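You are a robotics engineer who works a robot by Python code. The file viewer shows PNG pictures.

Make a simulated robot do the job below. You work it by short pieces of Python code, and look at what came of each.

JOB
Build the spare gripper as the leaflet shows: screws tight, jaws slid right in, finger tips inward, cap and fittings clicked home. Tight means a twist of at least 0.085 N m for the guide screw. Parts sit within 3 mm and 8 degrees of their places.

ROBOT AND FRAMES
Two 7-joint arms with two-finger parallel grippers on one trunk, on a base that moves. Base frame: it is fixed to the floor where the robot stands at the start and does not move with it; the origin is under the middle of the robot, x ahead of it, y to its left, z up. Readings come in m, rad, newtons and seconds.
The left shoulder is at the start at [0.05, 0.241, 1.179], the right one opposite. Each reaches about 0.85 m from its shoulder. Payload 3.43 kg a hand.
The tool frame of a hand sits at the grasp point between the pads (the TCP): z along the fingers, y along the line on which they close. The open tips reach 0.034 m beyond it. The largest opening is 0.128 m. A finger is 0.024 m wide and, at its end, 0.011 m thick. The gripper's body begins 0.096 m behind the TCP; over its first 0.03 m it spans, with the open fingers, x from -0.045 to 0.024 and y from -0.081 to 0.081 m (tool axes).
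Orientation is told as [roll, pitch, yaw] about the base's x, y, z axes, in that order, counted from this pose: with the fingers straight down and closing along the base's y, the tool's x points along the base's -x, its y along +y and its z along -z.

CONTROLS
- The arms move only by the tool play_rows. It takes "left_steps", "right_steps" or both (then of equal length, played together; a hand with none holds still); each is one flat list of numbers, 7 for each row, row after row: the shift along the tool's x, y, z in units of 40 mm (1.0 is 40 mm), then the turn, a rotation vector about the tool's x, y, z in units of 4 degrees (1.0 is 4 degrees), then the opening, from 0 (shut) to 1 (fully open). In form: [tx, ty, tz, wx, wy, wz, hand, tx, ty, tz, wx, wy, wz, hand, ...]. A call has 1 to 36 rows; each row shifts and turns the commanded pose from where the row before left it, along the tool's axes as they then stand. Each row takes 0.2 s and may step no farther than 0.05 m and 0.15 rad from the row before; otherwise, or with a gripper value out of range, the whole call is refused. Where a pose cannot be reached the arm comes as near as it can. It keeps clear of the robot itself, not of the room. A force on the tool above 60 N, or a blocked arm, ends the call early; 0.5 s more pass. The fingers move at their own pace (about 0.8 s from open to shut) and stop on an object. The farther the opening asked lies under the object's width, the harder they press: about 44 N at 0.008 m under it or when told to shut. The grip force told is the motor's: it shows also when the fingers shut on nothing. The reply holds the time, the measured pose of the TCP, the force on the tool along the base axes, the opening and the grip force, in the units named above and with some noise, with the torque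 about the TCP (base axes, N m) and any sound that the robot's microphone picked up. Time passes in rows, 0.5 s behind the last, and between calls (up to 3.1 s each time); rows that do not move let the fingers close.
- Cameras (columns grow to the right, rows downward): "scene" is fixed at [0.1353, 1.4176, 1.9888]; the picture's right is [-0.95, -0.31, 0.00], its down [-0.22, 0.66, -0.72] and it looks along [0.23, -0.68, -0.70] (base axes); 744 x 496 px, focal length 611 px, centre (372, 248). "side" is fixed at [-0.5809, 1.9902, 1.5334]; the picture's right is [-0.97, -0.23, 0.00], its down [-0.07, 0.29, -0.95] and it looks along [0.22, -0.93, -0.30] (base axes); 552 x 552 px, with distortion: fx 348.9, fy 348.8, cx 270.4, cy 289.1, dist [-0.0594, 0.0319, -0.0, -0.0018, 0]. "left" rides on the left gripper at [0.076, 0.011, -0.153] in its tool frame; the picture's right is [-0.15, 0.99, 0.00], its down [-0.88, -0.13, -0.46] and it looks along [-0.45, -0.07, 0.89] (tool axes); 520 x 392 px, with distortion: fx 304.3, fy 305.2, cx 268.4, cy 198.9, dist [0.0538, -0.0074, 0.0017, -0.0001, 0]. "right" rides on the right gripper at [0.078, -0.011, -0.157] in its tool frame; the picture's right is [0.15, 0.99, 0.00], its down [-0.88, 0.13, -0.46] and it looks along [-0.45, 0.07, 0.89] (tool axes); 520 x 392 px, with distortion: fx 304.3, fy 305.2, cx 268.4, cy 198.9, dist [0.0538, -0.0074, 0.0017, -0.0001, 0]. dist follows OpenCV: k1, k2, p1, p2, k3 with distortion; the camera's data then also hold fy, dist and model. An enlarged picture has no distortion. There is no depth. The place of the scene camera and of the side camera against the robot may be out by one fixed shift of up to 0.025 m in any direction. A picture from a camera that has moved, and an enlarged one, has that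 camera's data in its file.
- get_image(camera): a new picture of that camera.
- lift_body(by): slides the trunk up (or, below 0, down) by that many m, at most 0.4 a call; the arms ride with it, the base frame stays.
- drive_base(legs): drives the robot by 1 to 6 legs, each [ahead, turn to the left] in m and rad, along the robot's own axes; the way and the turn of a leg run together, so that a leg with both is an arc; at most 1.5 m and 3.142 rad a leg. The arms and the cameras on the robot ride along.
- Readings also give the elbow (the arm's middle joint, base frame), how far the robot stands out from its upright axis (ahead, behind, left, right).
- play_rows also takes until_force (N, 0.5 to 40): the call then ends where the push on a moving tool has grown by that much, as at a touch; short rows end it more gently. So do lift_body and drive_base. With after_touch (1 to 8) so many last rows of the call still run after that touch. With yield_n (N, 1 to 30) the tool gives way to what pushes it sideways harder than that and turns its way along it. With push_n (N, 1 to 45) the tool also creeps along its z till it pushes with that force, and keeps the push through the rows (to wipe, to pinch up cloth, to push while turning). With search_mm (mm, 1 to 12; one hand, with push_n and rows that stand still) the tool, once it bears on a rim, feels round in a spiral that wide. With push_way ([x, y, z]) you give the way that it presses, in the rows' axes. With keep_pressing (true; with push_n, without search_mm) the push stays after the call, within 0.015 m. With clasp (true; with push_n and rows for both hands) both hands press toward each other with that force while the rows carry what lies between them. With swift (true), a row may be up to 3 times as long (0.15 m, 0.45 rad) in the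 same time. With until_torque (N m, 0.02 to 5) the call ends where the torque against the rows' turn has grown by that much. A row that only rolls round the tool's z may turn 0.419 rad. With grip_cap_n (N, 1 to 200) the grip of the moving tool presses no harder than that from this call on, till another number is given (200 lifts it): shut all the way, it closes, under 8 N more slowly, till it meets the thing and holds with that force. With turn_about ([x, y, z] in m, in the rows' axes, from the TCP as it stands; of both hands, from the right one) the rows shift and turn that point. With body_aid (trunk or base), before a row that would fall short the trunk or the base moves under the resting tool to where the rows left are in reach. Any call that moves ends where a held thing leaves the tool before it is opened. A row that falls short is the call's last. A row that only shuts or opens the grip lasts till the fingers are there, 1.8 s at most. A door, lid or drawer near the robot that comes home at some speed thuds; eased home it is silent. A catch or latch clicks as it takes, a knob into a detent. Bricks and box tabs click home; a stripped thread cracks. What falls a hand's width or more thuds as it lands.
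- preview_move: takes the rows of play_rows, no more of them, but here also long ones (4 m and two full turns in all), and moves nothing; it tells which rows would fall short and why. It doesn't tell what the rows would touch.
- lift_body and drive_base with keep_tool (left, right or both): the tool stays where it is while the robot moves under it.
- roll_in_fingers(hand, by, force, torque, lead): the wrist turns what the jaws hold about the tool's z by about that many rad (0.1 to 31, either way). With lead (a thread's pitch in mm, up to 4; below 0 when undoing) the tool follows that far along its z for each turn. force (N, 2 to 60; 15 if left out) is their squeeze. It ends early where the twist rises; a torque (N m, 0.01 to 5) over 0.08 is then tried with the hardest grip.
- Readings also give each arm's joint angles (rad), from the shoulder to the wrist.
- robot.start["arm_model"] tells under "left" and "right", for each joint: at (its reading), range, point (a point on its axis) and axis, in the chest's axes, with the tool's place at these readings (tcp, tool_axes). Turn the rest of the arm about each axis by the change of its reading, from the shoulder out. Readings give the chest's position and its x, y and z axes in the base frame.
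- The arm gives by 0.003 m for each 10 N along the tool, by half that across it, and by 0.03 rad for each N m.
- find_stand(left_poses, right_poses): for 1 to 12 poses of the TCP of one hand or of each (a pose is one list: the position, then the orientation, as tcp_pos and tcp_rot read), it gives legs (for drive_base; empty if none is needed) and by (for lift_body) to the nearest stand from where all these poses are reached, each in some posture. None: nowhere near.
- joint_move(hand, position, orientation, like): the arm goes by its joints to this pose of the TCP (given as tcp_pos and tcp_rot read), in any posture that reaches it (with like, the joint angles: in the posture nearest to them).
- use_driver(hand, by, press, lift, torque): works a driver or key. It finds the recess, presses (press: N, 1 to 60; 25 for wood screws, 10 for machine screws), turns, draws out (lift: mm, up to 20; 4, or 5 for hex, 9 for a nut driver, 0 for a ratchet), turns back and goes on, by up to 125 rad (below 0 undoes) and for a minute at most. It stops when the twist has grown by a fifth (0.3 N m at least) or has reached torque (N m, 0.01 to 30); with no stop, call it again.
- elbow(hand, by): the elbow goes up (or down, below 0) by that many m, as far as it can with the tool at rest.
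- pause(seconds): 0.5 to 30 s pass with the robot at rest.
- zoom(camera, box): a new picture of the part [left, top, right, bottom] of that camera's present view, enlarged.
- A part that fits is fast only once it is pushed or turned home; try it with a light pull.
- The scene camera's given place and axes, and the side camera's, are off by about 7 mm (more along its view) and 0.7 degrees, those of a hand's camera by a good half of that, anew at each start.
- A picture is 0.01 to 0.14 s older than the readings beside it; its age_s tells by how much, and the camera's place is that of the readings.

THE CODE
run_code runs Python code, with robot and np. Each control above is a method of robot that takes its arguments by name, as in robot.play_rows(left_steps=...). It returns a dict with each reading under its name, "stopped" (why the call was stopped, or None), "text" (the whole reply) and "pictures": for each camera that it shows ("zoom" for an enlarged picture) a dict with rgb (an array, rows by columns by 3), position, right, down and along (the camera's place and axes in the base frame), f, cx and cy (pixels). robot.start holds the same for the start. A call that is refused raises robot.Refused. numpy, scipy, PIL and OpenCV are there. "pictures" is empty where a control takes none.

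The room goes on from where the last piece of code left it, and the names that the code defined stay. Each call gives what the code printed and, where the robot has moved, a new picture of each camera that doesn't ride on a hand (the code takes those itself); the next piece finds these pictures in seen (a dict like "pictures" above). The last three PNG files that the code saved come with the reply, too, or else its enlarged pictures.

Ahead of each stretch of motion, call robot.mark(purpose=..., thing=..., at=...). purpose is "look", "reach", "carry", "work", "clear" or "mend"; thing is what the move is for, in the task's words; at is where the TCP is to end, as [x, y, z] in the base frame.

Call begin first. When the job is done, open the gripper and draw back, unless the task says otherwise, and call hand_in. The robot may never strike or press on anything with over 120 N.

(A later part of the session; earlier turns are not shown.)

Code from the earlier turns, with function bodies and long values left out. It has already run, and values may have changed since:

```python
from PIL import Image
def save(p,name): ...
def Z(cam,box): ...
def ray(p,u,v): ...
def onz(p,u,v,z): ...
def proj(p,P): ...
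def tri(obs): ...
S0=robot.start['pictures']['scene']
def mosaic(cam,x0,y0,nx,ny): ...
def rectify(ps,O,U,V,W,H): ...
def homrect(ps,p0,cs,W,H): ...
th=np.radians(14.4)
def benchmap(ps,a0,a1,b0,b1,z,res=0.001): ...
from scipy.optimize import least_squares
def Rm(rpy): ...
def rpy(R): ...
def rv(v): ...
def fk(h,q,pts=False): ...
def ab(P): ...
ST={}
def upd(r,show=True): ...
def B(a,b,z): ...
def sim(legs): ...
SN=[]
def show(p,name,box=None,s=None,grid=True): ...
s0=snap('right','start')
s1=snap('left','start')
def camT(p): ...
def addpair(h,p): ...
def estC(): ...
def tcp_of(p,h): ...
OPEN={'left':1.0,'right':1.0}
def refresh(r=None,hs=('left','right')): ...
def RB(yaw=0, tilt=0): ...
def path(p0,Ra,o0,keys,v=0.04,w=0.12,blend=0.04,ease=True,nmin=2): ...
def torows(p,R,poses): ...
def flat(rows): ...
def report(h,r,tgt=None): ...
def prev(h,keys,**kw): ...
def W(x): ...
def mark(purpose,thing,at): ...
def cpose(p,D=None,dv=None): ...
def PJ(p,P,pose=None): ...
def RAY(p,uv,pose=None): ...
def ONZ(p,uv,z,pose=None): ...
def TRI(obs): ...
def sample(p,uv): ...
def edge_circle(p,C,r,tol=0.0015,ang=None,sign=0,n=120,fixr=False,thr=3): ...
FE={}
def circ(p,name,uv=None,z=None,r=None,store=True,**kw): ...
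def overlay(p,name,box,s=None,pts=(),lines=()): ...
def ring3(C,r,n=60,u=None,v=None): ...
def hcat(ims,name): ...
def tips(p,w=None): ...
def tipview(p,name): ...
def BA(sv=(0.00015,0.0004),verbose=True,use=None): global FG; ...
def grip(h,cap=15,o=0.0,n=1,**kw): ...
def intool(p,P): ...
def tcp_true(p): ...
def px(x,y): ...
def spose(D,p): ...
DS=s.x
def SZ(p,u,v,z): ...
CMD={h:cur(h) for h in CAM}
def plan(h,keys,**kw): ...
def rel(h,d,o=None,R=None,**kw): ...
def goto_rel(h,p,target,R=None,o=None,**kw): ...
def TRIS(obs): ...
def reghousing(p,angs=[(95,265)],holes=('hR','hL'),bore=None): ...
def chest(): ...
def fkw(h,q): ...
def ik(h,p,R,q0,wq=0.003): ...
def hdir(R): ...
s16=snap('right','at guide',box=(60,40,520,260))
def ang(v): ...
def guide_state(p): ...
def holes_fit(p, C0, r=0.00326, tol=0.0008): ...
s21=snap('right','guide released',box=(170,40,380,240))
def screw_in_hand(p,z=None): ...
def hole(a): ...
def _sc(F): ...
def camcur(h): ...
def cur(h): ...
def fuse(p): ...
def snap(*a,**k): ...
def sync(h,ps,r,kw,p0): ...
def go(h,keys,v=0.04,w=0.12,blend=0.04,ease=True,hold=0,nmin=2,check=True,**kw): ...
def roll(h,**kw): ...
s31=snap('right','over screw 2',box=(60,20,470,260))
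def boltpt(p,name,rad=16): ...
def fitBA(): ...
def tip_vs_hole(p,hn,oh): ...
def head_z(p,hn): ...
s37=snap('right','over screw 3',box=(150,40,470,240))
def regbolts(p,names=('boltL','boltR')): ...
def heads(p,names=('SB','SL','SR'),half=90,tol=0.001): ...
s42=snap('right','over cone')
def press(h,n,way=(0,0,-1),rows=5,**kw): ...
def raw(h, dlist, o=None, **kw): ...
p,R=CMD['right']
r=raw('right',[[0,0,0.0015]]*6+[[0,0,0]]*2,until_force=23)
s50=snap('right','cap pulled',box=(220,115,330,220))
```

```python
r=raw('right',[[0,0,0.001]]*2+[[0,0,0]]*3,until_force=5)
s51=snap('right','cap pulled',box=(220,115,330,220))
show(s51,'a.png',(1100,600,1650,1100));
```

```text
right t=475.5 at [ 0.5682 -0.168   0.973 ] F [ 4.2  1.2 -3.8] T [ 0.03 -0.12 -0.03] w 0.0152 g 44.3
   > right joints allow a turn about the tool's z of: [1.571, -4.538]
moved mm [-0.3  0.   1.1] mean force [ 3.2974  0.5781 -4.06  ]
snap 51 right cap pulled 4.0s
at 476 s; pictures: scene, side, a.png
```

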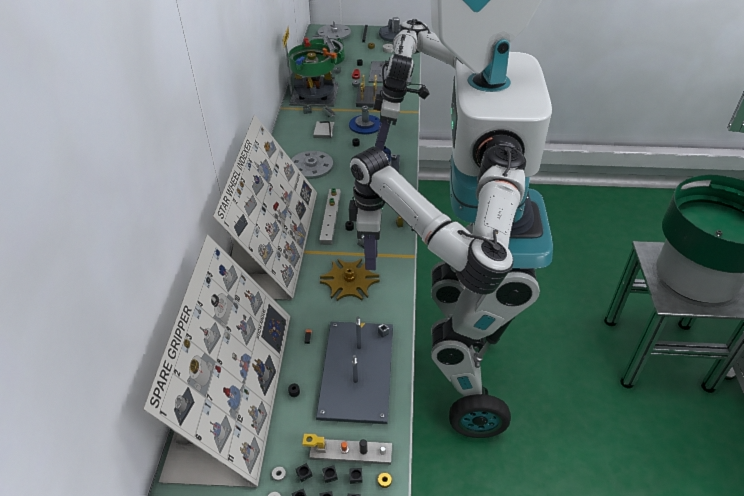

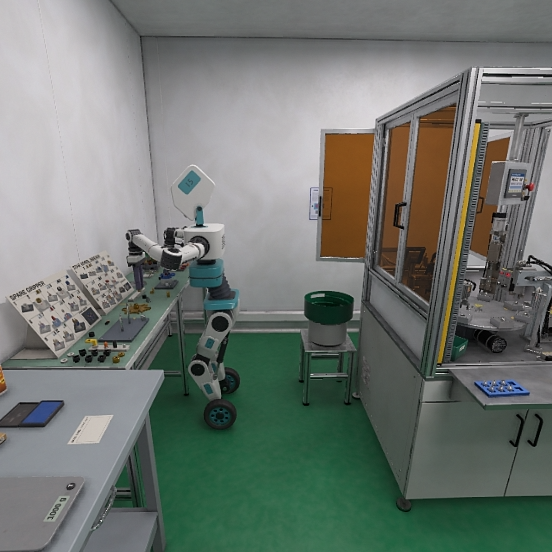

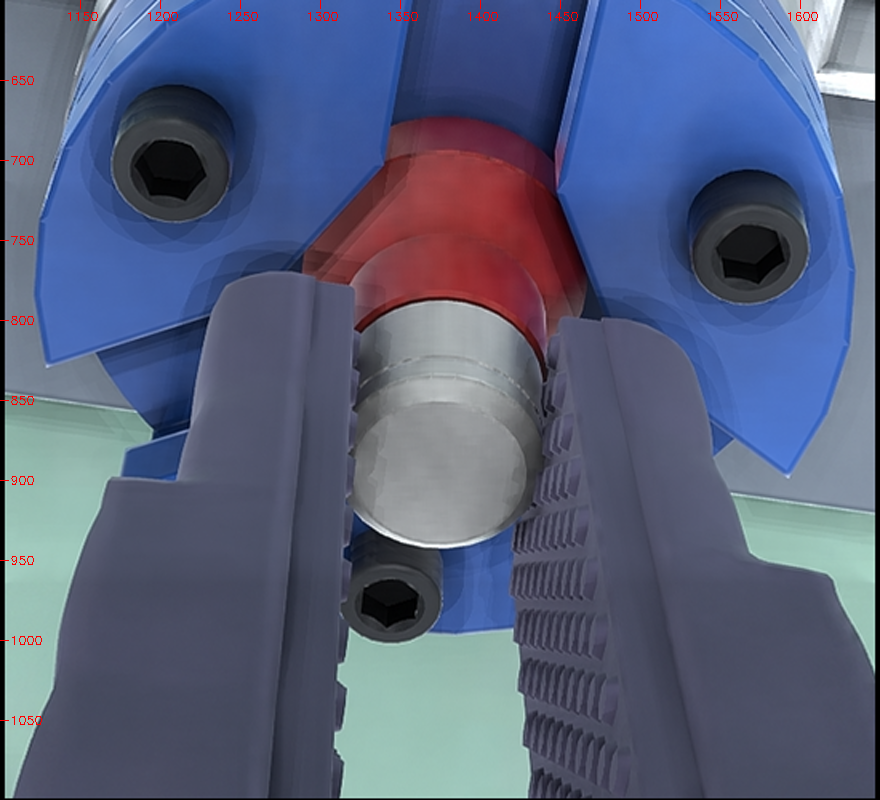

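```python
p,R=CMD['right']
mark('clear','white cap',p+[0,0,0.05])
r=grip('right',40,o=W(0.03))
s52=snap('right','cap released',box=(170,60,400,260))
show(s52,'a.png',(1000,450,1750,1150))
hcat([show(s31,None,(1890,220,2210,480),2.0),show(s37,None,(1750,190,2050,410),2.2)],'b.png')
hcat([show(s42,None,(180,530,470,790),2.2),show(s16,None,(510,420,830,770),1.9)],'c.png')
```

```text
right t=476.8 at [ 0.5681 -0.1681  0.9734] F [-0.1 -0.9  0.4] T [ 0.03 -0.01  0.02] w 0.0306 g 0.0
   > right joints allow a turn about the tool's z of: [1.571, -4.538]
snap 52 right cap released 10.3s
at 477 s; pictures: scene, side, a.png, b.png, c.png
```

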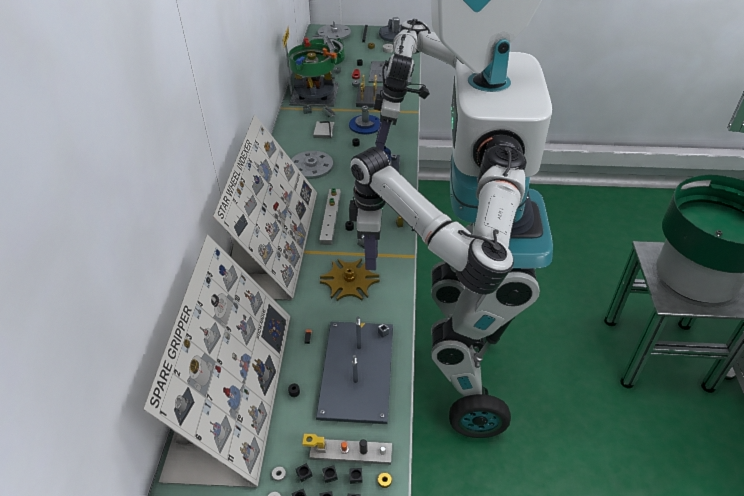

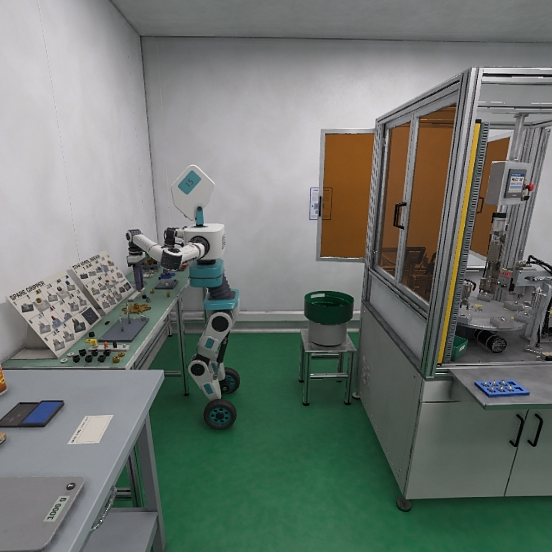

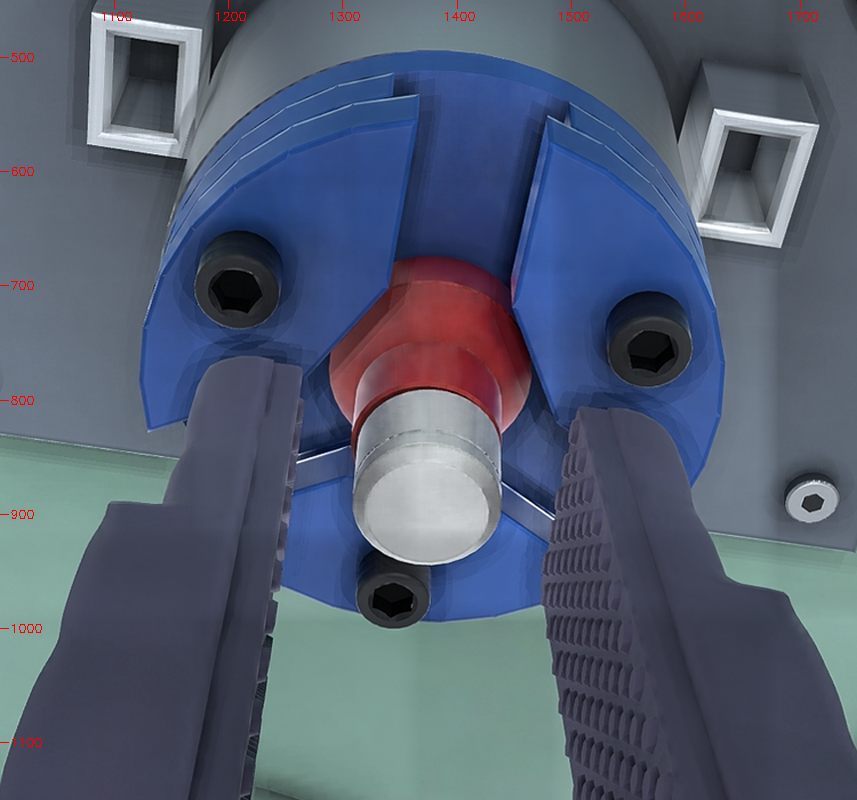

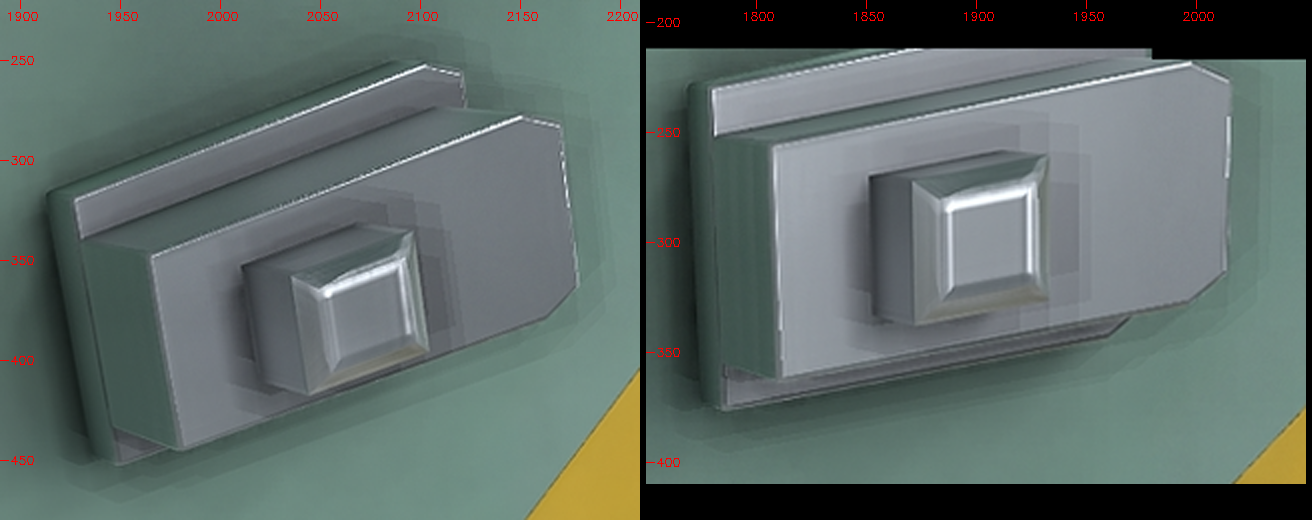

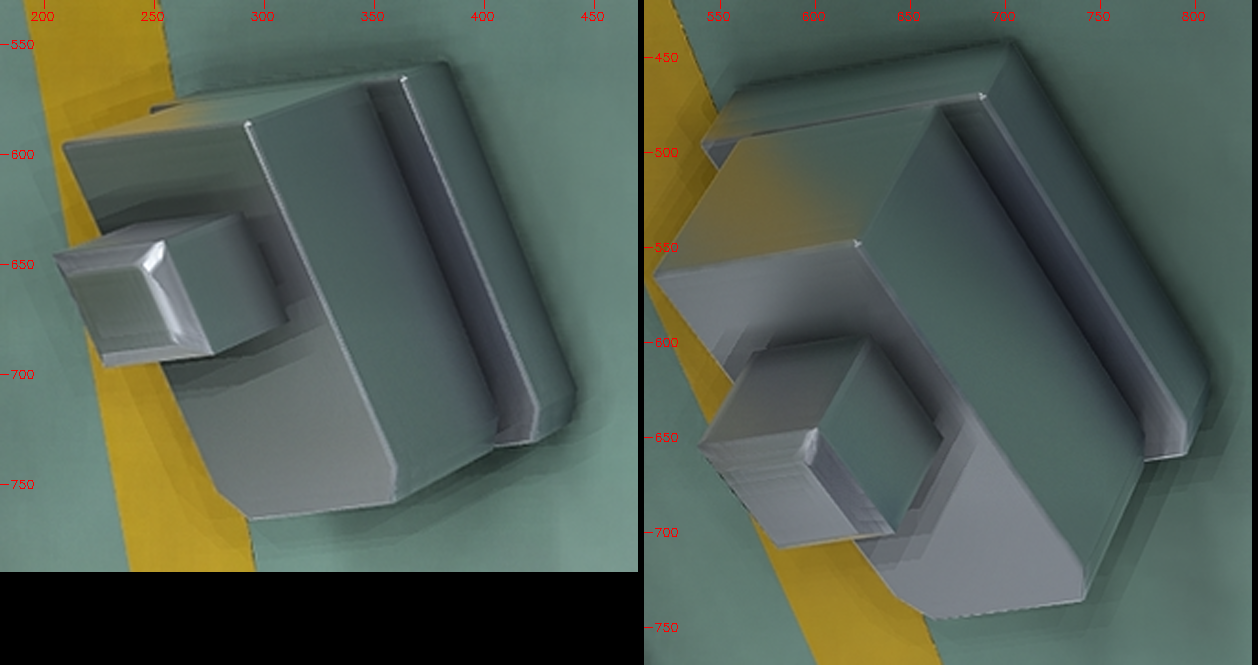

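```python
JN=['xo','xn','wb','wf','hf','hb','ws','hs','cl','cw']
JP=np.array([-0.011,0.017,0.0075,0.0105,0.006,0.02,0.004,0.028,0.003,0.0015])
def jawpt(k,sy,JP_):
    xo,xn,wb,wf,hf,hb,ws,hs,cl,cw=JP_
    return np.array({'bo':(xo,sy*wb,hb),'fo':(xo,sy*wf,hf),'fb':(xo,sy*wf,0),'bn':(xn,sy*(wb-cw),hb),'bc':(xn-cl,sy*wb,hb),'fc':(xn-cl,sy*wf,hf),'fn':(xn,sy*(wf-cw),hf),
      'so':(-ws,sy*ws,hs),'sn':(ws,sy*ws,hs),'to':(-ws,sy*ws,hb),'tn':(ws,sy*ws,hb)}[k])
JO={('A',42):[('bo',1,292.7,585.9),('bo',-1,208.6,595.5),('fo',1,363.6,565.9),('fo',-1,248.6,578.6),('fb',1,383.6,558.2),('bn',1,360,757.7),('bn',-1,293.6,765.9),('bc',1,360.5,741.8),('bc',-1,279,752.7),('so',1,254.5,639.5),('so',-1,204.5,645.9),('sn',1,276.8,691.4),('sn',-1,227.3,696.8),('to',1,289.5,626.4),('tn',1,310.9,675.5)],
('A',16):[('bo',1,622.6,547.9),('bo',-1,515.8,564.2),('fo',1,688.4,470.5),('fo',-1,541,496.8),('fb',1,704.7,441),('fb',-1,559,468.4),('bn',1,741.6,735.3),('bn',-1,661.6,745.3),('so',1,601,645.8),('so',-1,538.9,653.7),('sn',1,642.1,700.5),('sn',-1,582.1,708.4),('to',1,628.4,596.3),('tn',1,667.4,650.5)],
('A',15):[('bo',1,762.7,568.7),('bo',-1,695.7,580.4),('fo',1,801,536.9),('fo',-1,708.4,553.8),('fb',1,809.5,525.2),('bn',1,816.6,700.7),('bn',-1,766.6,709.8),('so',1,746.1,620.4),('so',-1,706.5,627.9),('sn',1,764,659.4),('sn',-1,725.6,666.2)],
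('B',31):[('bo',1,1966,348),('bo',-1,1980,444),('fo',1,1927.5,320),('fo',-1,1949,452),('bn',1,2170.5,283),('bn',-1,2179.5,362.5),('bc',1,2150.5,278),('bc',-1,2163.5,378.5),('fc',1,2102,252.5),('fn',1,2121,256.5),('so',1,2035,359),('so',-1,2043.5,417),('sn',1,2097,334.5),('sn',-1,2104.5,395),('to',1,2010.5,352.5)],
('B',37):[('bo',1,1809.1,256.4),('bo',-1,1811.4,361.8),('fo',1,1780,230),('fo',-1,1785.5,375.9),('bn',1,2015.5,226.8),('bn',-1,2014.1,314.5),('bc',1,1997.3,218.2),('bc',-1,1996.4,327.3),('so',1,1870.9,272.7),('so',-1,1871.4,338.2),('sn',1,1932.7,260.5),('sn',-1,1932.7,326.4)]}
def Ry_(a): return rv([0,0,th+np.radians(a)])
def fres(x):
    o=[]
    for j,((nm,i),L) in enumerate(JO.items()):
        q=x[11:14] if nm=='A' else x[14:17];O=B(q[0],q[1],x[10])+x[17+3*j:20+3*j]
        P=np.array([O+Ry_(q[2]*1000)@jawpt(k,sy,x[:10]) for k,sy,u,v in L]);o.append((PJ(SN[i],P)-np.array([l[2:] for l in L])+0.3).ravel())
    return np.r_[np.concatenate(o),x[17:]/0.0005]
s=least_squares(fres,np.r_[JP,0.849,0.84,-0.50,0.015,0.6,0.16,0.13,np.zeros(15)],x_scale=1e-3,loss='soft_l1',f_scale=1.5)
JP=s.x[:10];print(dict(zip(JN,np.round(JP*1000,2))),'bench',s.x[10],s.fun[:-15].std())
JA=s.x[11:14]*[1,1,1000];JB=s.x[14:17]*[1,1,1000];print(JA,JB,np.round(s.x[17:]*1000,1))
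regbolts(s52);heads(s52,('SL','SR'));fitBA()
show(s52,'a.png',(1300,470,1560,720));
```

```text
{'xo': np.float64(-9.79), 'xn': np.float64(17.88), 'wb': np.float64(6.79), 'wf': np.float64(9.81), 'hf': np.float64(5.83), 'hb': np.float64(19.92), 'ws': np.float64(3.97), 'hs': np.float64(28.83), 'cl': np.float64(2.4), 'cw': np.float64(1.32)} bench 0.848648434748025 0.7097162421978749
[ 0.84365 -0.51154 15.42147] [  0.59999   0.15575 138.78785] [-0.1  0.5 -0.2  0.  -0.2  0.3  0.1 -0.2  0.1 -0.2 -0.1  0.1  0.2  0.1 -0.4]
boltL s52 [1710.7  889.7] pred [1712.1  889.8] area 224
boltR s52 [957.7 783.9] pred [959.1 784.3] area 248
SL        s52 [ 0.5596 -0.1442  0.9309] r 4.71 rms 0.02 n 60
SR        s52 [ 0.5595 -0.1927  0.9309] r 4.71 rms 0.02 n 60
cost 102.6 FG [ 0.69 11.74 33.81] tips rms 0.71
left [ -2.58  -0.05 -13.26   5.79  -1.57  -6.97] sd [0.23 0.34 0.4  1.28 0.98 0.66]
right [-2.72 -0.55  1.2  -1.54 -3.04 -0.74] sd [0.16 0.27 0.38 0.85 0.73 0.62]
at 477 s; pictures: a.png
```

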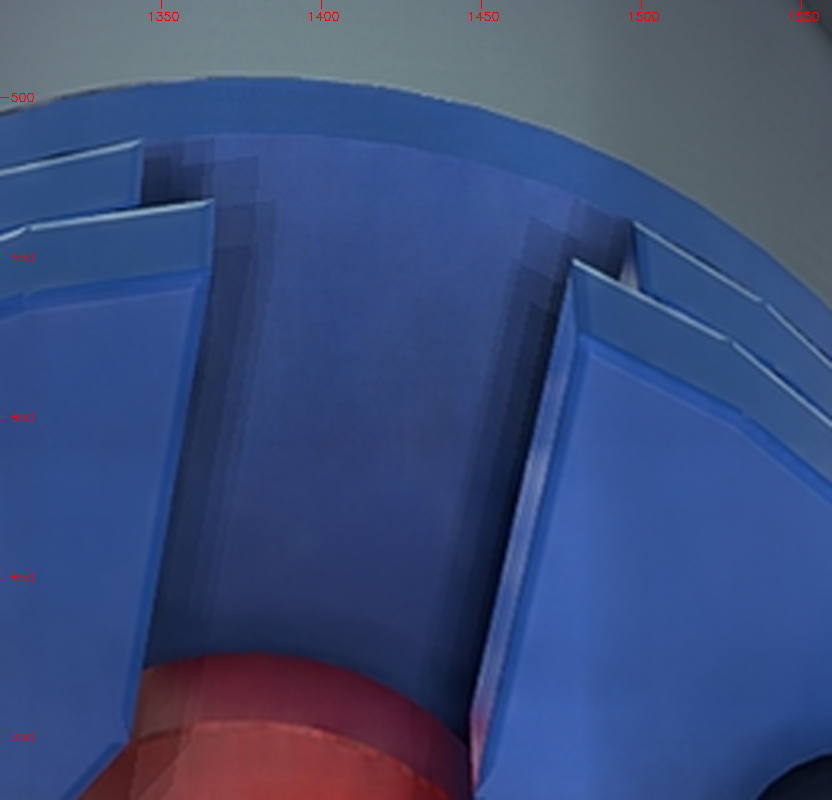

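```python
GCc=np.mean([FE[n][:3] for n in ('GB','GL','GR')],0);GA=np.mean([(ang(FE[n][:3]-GCc)+60)%120-60 for n in ('GB','GL','GR')]);print(ab(GCc),GA,ab(FE['hout'][:3]))
def oncyl(p,uv,r=0.036):
    o,d=RAY(p,uv);a=d[:2]@d[:2];b=2*(o-GCc)[:2]@d[:2];c=(o-GCc)[:2]@(o-GCc)[:2]-r*r
    t=(-b-np.sqrt(b*b-4*a*c))/(2*a);return o+t*d
for nm,uv in (('lipbotR',(1366.5,532)),('lipbotL',(1478,550)),('liptopR',(1365.5,554)),('liptopL',(1480,574)),('chanR',(1343,513)),('chanL',(1497,538)),('floor edge',(1420,515)),('bottom edge',(1420,497))):
    print(nm,np.round(ab(oncyl(s52,uv)-GCc)*1000,2))
# same in the side-on picture of the seated guide
for nm,uv in (('top',(1350,736.5)),('mid',(1360,687)),('floor',(1367,645)),('bottom',(1375,611))): print(nm,np.round(ab(oncyl(s21,uv)-GCc)*1000,2))
show(s21,'a.png',(1280,590,1480,760));
```

```text
[ 0.5734 -0.1678  0.9254] -0.792007953740485 [ 0.5735 -0.1682  0.9054]
lipbotR [-35.3  -7.   -6.5]
lipbotL [-35.2   7.7  -6.6]
liptopR [-35.3  -6.9   0.3]
liptopL [-35.2   7.7   0.8]
chanR [-34.5 -10.1 -13.5]
chanL [-34.4  10.7 -13.4]
floor edge [-36.   -0.  -13.1]
bottom edge [-36.    0.  -19.3]
top [-11.  -34.3   1. ]
mid [-11.6 -34.1  -7. ]
floor [-12.  -33.9 -14.1]
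bottom [-12.6 -33.7 -20.2]
at 477 s; pictures: a.png
```

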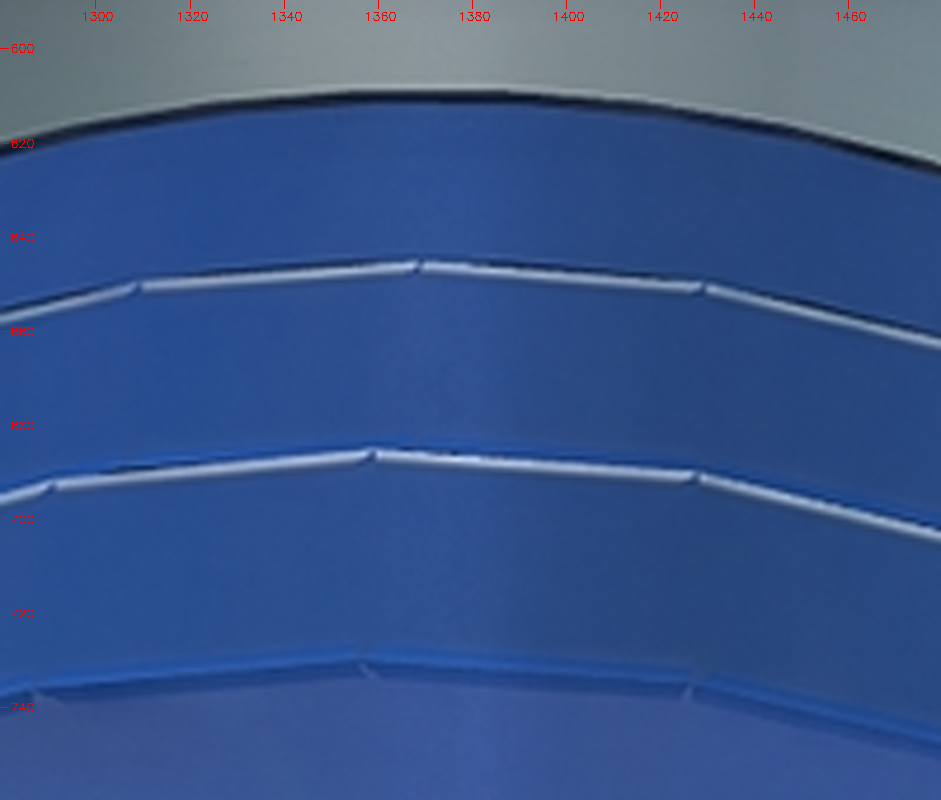

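```python
p,R=CMD['right']=cur('right')
tg=B(0.625,-0.71,1.10);Rk=RB(-20,12)
mark('look','jaw',tg)
r=go('right',[(p+[0,0,0.06],),(B(0.62,-0.45,1.08),RB(-10,12)),(tg,Rk,W(0.03))],blend=0.05,hold=1)
print(ST['right_joint angles'])
s53=snap('right','look feeder bay');show(s53,'a.png')
```

```text
right t=480.9 at [ 0.6271 -0.71    1.1025] err mm [ 2.1 -0.   2.5] deg [0.1  0.65 0.26] F [-0.3 -0.2  0.6] T [-0.02  0.01 -0.01] w 0.0306 g 0.1
   > right joints allow a turn about the tool's z of: [3.142, -2.793]
[1.644, 1.325, -0.969, 0.843, 1.145, -1.874, -0.234]
snap 53 right look feeder bay 27.3s
at 481 s; pictures: scene, side, a.png
```

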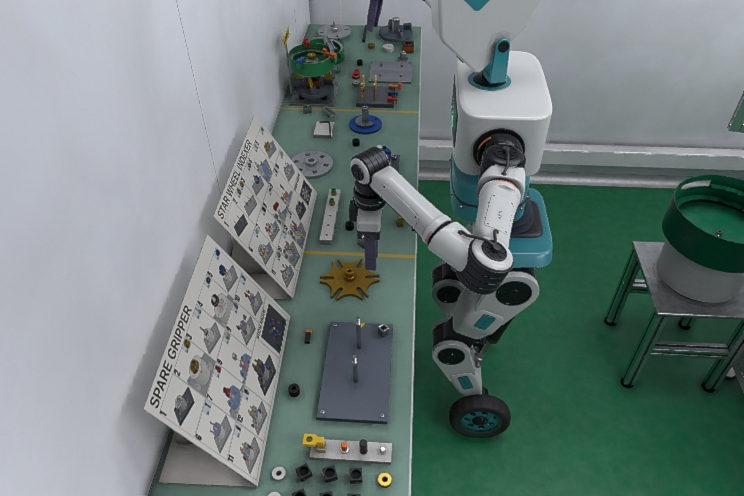

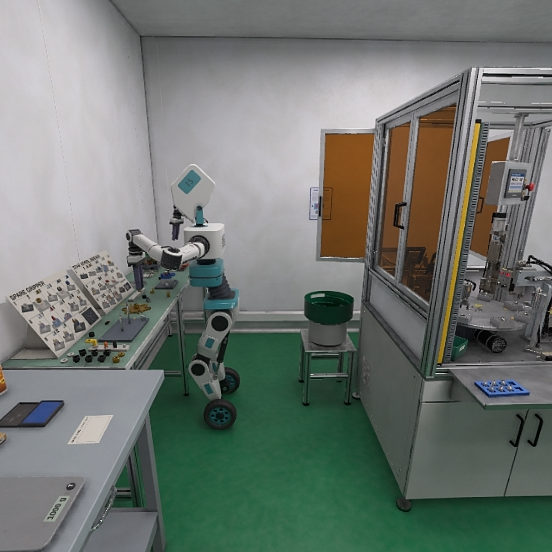

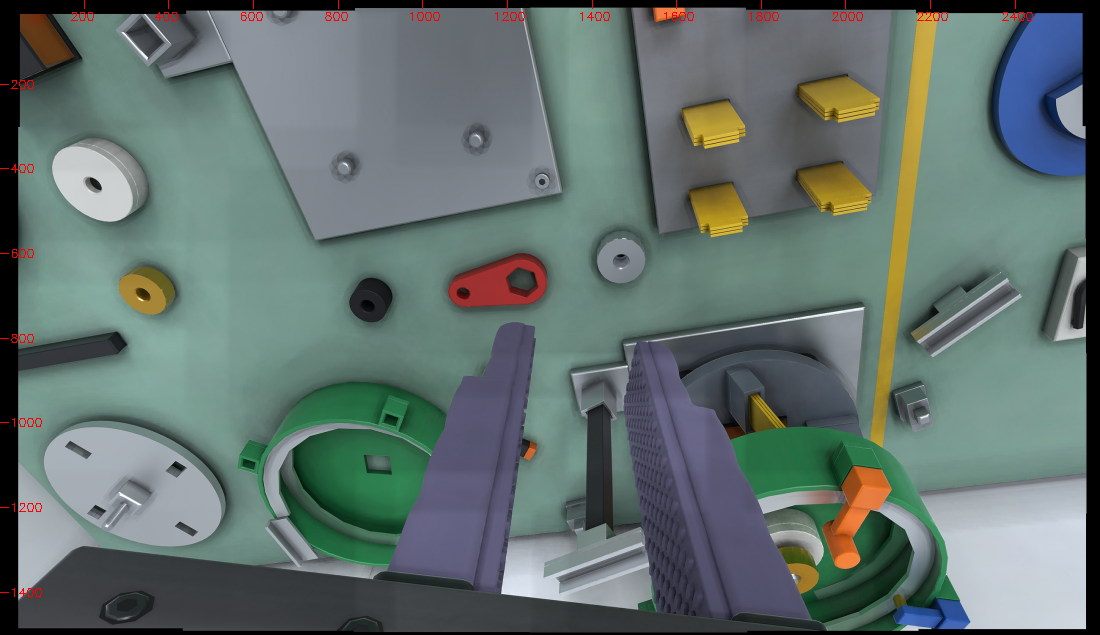

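```python
k=2600/1100
show(s53,'a.png',(1100,800,1700,1450))
def ABZ(p,u,v,z): return ab(ONZ(p,(u,v),z))
print('sensor end',ABZ(s53,529*k,450*k,0.858),'jaw',ABZ(s53,575*k,515*k,0.86),'post foot',ABZ(s53,597*k,390*k,0.86),'wall',ABZ(s53,520*k,540*k,0.85))
zq=Z('scene',[275,15,365,105]);save(zq,'b.png')
Image.fromarray(benchmap([dict(s53,position=cpose(s53)[0],right=cpose(s53)[1][:,0],down=cpose(s53)[1][:,1],along=cpose(s53)[1][:,2])],0.6,1.0,-1.15,-0.4,0.85,0.0006)).save('c.png')
```

```text
sensor end [ 0.8399 -0.7972  0.858 ] jaw [ 0.9163 -0.7753  0.86  ] post foot [ 0.7906 -0.7343  0.86  ] wall [ 0.9507 -0.8333  0.85  ]
at 481 s; pictures: a.png, b.png, c.png
```

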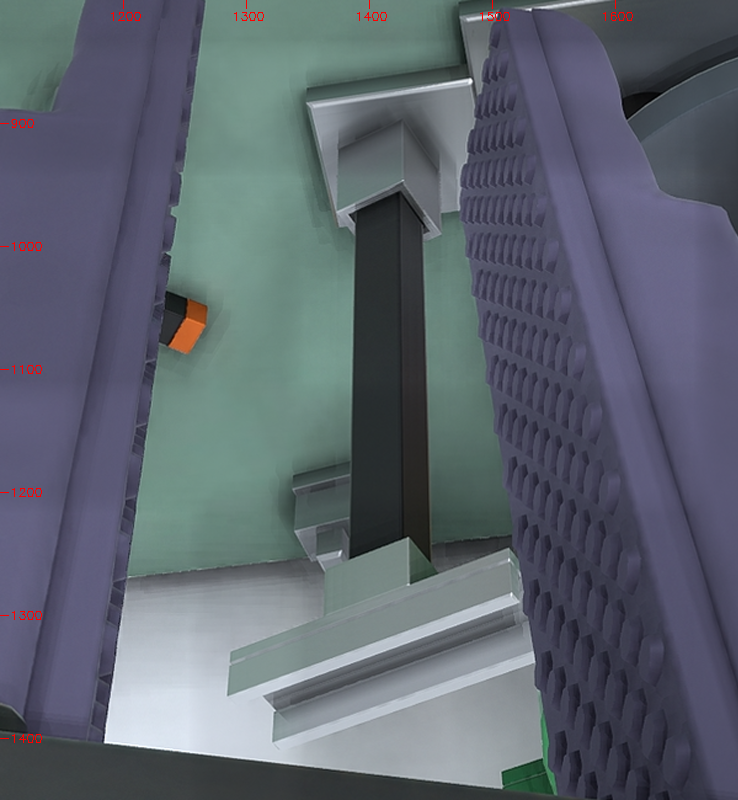

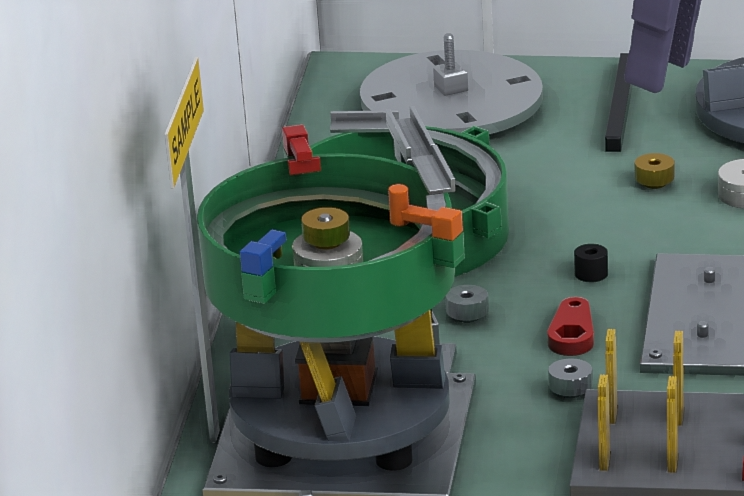

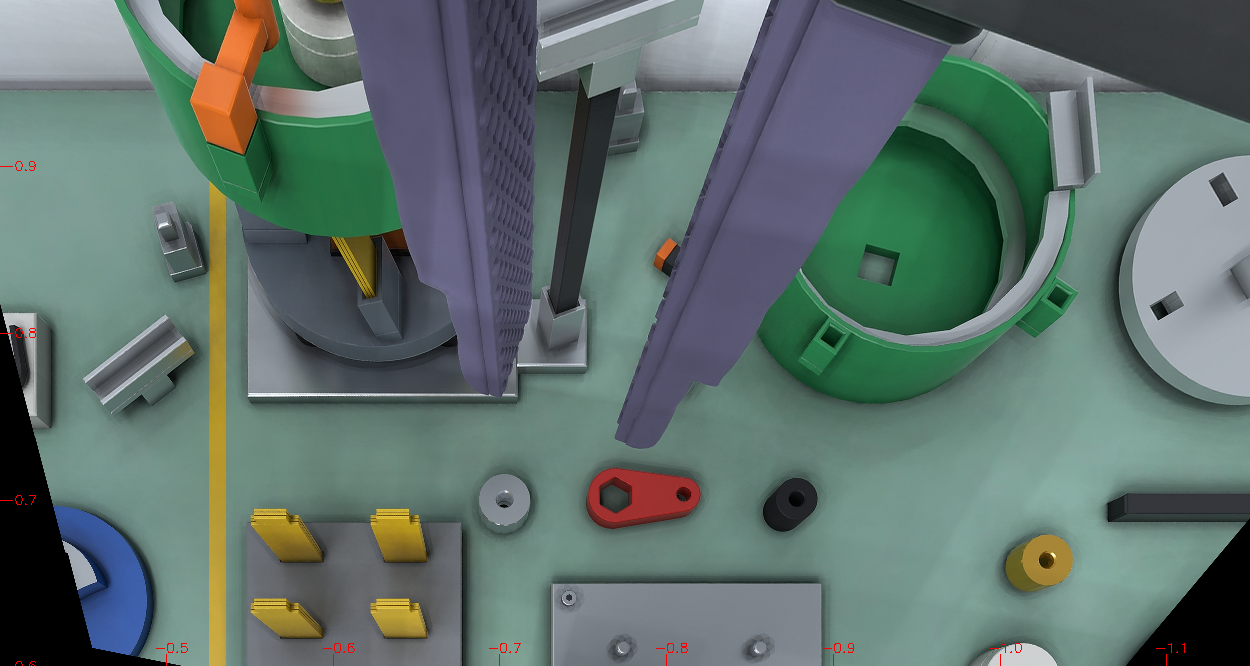

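```python
zl=Z('scene',[335,140,415,280]);save(zl,'a.png')
zl2=Z('side',[160,185,200,245]);save(zl2,'b.png')
show(s53,'c.png',(1250,950,2350,1500));
print(ab(cur('left')[0]),ab(cur('right')[0]))
```

```text
[0.5587 0.3686 1.0305] [ 0.6271 -0.71    1.1025]
at 481 s; pictures: a.png, b.png, c.png
```

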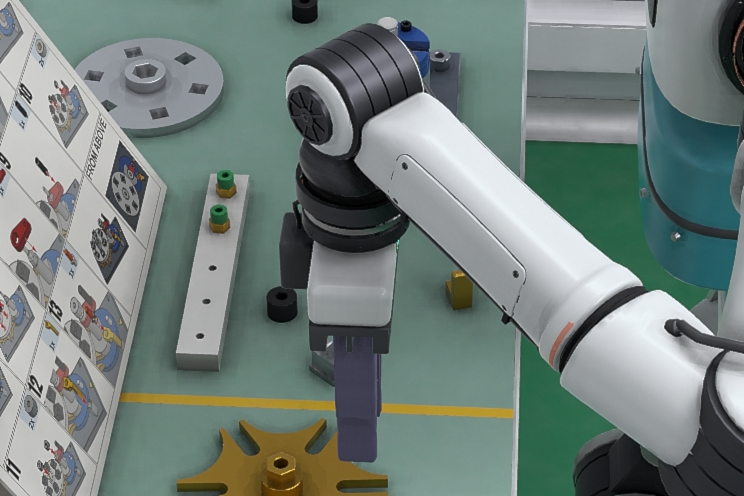

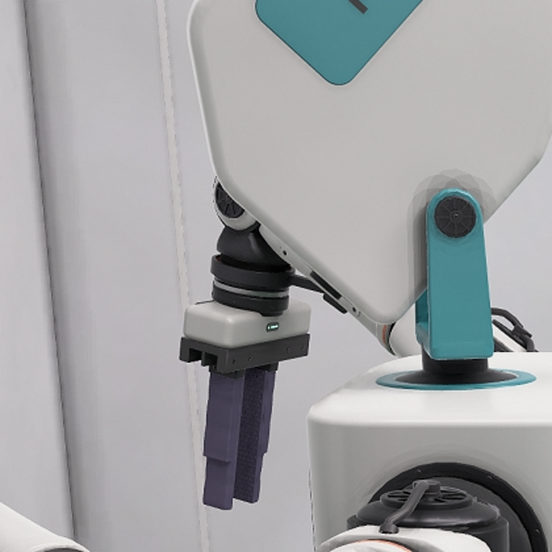

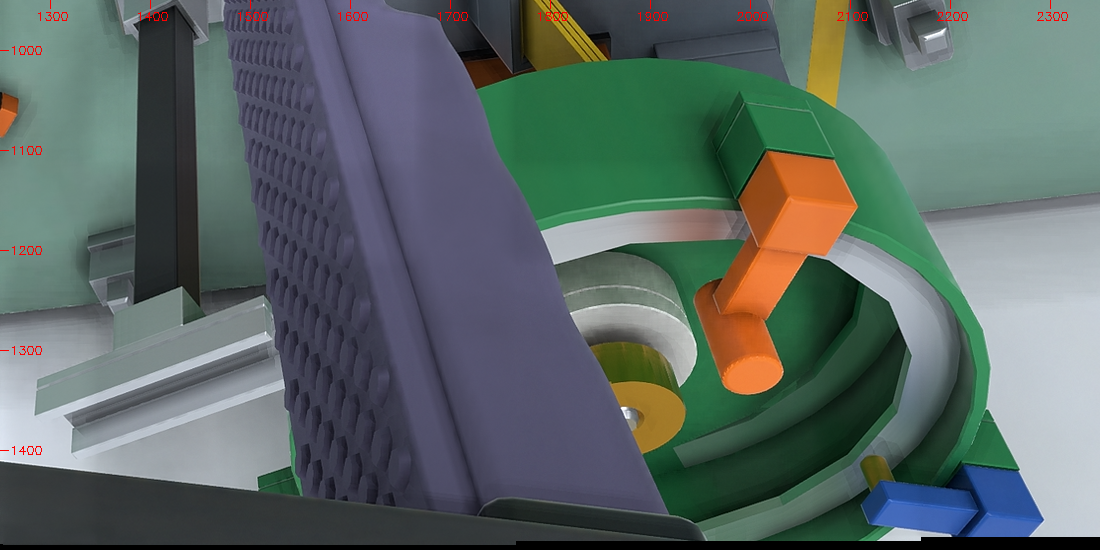

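```python
def tool_pt(p,uv,z):
    t,Rt=tcp_true(p);o,d=RAY(p,uv);o=Rt.T@(o-t);d=Rt.T@d;return o+d*(z-o[2])/d[2]
print('rail corner',tool_pt(s53,(195,1292),-0.096),tool_pt(s1,(2510,1263),-0.096))
pts={'nut top':[(s53,1879,1366),(zq,325,217)],
'orange knob':[(s53,2002,1320),(zq,398,189)],
'blue box top':[(s53,2255,1475),(zq,255,252)],
'orange box top':[(s53,2058,1168),(zq,447,216)],
'chute end near':[(s53,1288,1364),(zq,420,109)],
'chute end far':[(s53,1323,1407),(zq,396,113)],
}
for n,o in pts.items():
    X,e=TRIS(o);print(n,ab(X),e)
# bowl rim: try heights
for z in (0.99,0.995,1.0,1.005):
    P=np.array([ONZ(s53,uv,z) for uv in ((1800,1165),(1950,1148),(2140,1195),(2228,1290),(2222,1385),(2100,1455),(1980,1485))])
    s=least_squares(lambda x:np.linalg.norm(P[:,:2]-x[:2],axis=1)-x[2],[0.9,-0.4,0.08]);
    P2=np.array([ONZ(zq,uv,z,spose(DS,zq)) for uv in ((198,215),(215,252),(330,268),(410,255),(260,162),(345,152))])
    s2_=least_squares(lambda x:np.linalg.norm(P2[:,:2]-x[:2],axis=1)-x[2],[0.9,-0.4,0.08]);print(z,ab([*s.x[:2],0]),s.x[2].round(4),ab([*s2_.x[:2],0]),s2_.x[2].round(4))
for z in (1.0,1.01,1.02): print('red clip',SZ(zq,294,130,z),SZ(zq,303,148,z))
print('sign',[SZ(zq,166,125,z) for z in (1.08,1.1)],[SZ(zq,199,58,z) for z in (1.08,1.1)])
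print('stool feet',SZ(S0,611,323,0),SZ(S0,629,385,0),SZ(S0,684,324,0),SZ(S0,708,388,0))
for z in (0.5,0.6): print('stool top',SZ(S0,633,241,z),SZ(S0,657,313,z))
print('leg',ab(ONZ(s0,(1640,352),0.78)))
```

```text
rail corner [ 0.02242 -0.06373 -0.096  ] [ 0.02191  0.06513 -0.096  ]
nut top [ 0.8379 -0.6284  1.0035] [0.5 0.5]
orange knob [ 0.7879 -0.6113  1.032 ] [0.86 0.86]
blue box top [ 0.8682 -0.5463  1.0213] [0.93 0.93]
orange box top [ 0.7567 -0.5993  1.0209] [0.97 0.97]
chute end near [ 0.7948 -0.7633  1.0158] [3.57 3.57]
chute end far [ 0.8104 -0.7581  1.0159] [4.38 4.38]
0.99 [ 0.85   -0.6133  0.    ] 0.0706 [ 0.8439 -0.6642  0.    ] 0.0825
0.995 [ 0.8434 -0.6148  0.    ] 0.0692 [ 0.8421 -0.6542  0.    ] 0.082
1.0 [ 0.8368 -0.6163  0.    ] 0.0678 [ 0.8403 -0.6442  0.    ] 0.0816
1.005 [ 0.8303 -0.6178  0.    ] 0.0664 [ 0.8385 -0.6342  0.    ] 0.0812
red clip [ 0.8763 -0.7553  1.    ] [ 0.8666 -0.7296  1.    ]
red clip [ 0.8723 -0.7342  1.01  ] [ 0.8627 -0.7087  1.01  ]
red clip [ 0.8684 -0.713   1.02  ] [ 0.8588 -0.6878  1.02  ]
sign [array([ 0.9233, -0.5892,  1.08  ]), array([ 0.9137, -0.5468,  1.1   ])] [array([ 0.9189, -0.6833,  1.08  ]), array([ 0.9093, -0.6389,  1.1   ])]
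stool feet [-0.3769 -0.3219  0.    ] [-0.3815 -0.0217  0.    ] [-0.6753 -0.3348  0.    ] [-0.6742 -0.0267  0.    ]
stool top [-0.3167 -0.2839  0.5   ] [-0.3138  0.0467  0.5   ]
stool top [-0.2633 -0.1748  0.6   ] [-0.2605  0.1337  0.6   ]
leg [ 0.4507 -0.3241  0.78  ]
at 481 s; pictures: none, as the robot has not moved
```

```python
def jaw_O(q,z=0.8487): return B(q[0],q[1],z)
tiltA=13
RA=RB(JA[2]-90,tiltA)
tipA=jaw_O(JA)+[0,0,0.020+0.0008+0.007*np.tan(np.radians(tiltA))];tgA=tipA-RA[:,2]*0.034
p,R=CMD['right']=cur('right')
mark('reach','jaw',tgA)
r=go('right',[(B(0.70,-0.49,1.09),RB(-45,13)),(tgA-RA[:,2]*0.11,RA,W(0.022)),(tgA-RA[:,2]*0.03,)],blend=0.05,hold=2)
print(ST['right_joint angles'])
s54=snap('right','over jaw A',box=(170,60,400,260));show(s54,'a.png',(850,300,2000,1300))
def jaw_lines(O,Rj):
    xo,xn,wb,wf,hf,hb,ws,hs,cl,cw=JP
    def outl(w,z): return [(xo,w,z),(xn-cl,w,z),(xn,w-cw,z),(xn,-w+cw,z),(xn-cl,-w,z),(xo,-w,z),(xo,w,z)]
    sq=lambda z:[(-ws,ws,z),(ws,ws,z),(ws,-ws,z),(-ws,-ws,z),(-ws,ws,z)]
    return [O+np.array(L)@Rj.T for L in (outl(wf,0),outl(wf,hf),outl(wb,hb),sq(hs))]
overlay(s54,'b.png',(1200,620,1550,900),lines=jaw_lines(jaw_O(JA),Ry_(JA[2])));
```

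```text
right t=484.9 at [ 0.8412 -0.499   0.9332] err mm [ 1.4 -1.3 -0.3] deg [-0.4  -0.14 -0.1 ] F [ 0.1  0.3 -1. ] T [0.01 0.03 0.02] w 0.0223 g 0.1
   > right joints allow a turn about the tool's z of: [1.745, -4.189]
[1.384, 0.691, -1.133, 0.695, 1.012, -1.585, 1.248]
snap 54 right over jaw A 14.5s
at 485 s; pictures: scene, side, a.png, b.png
```

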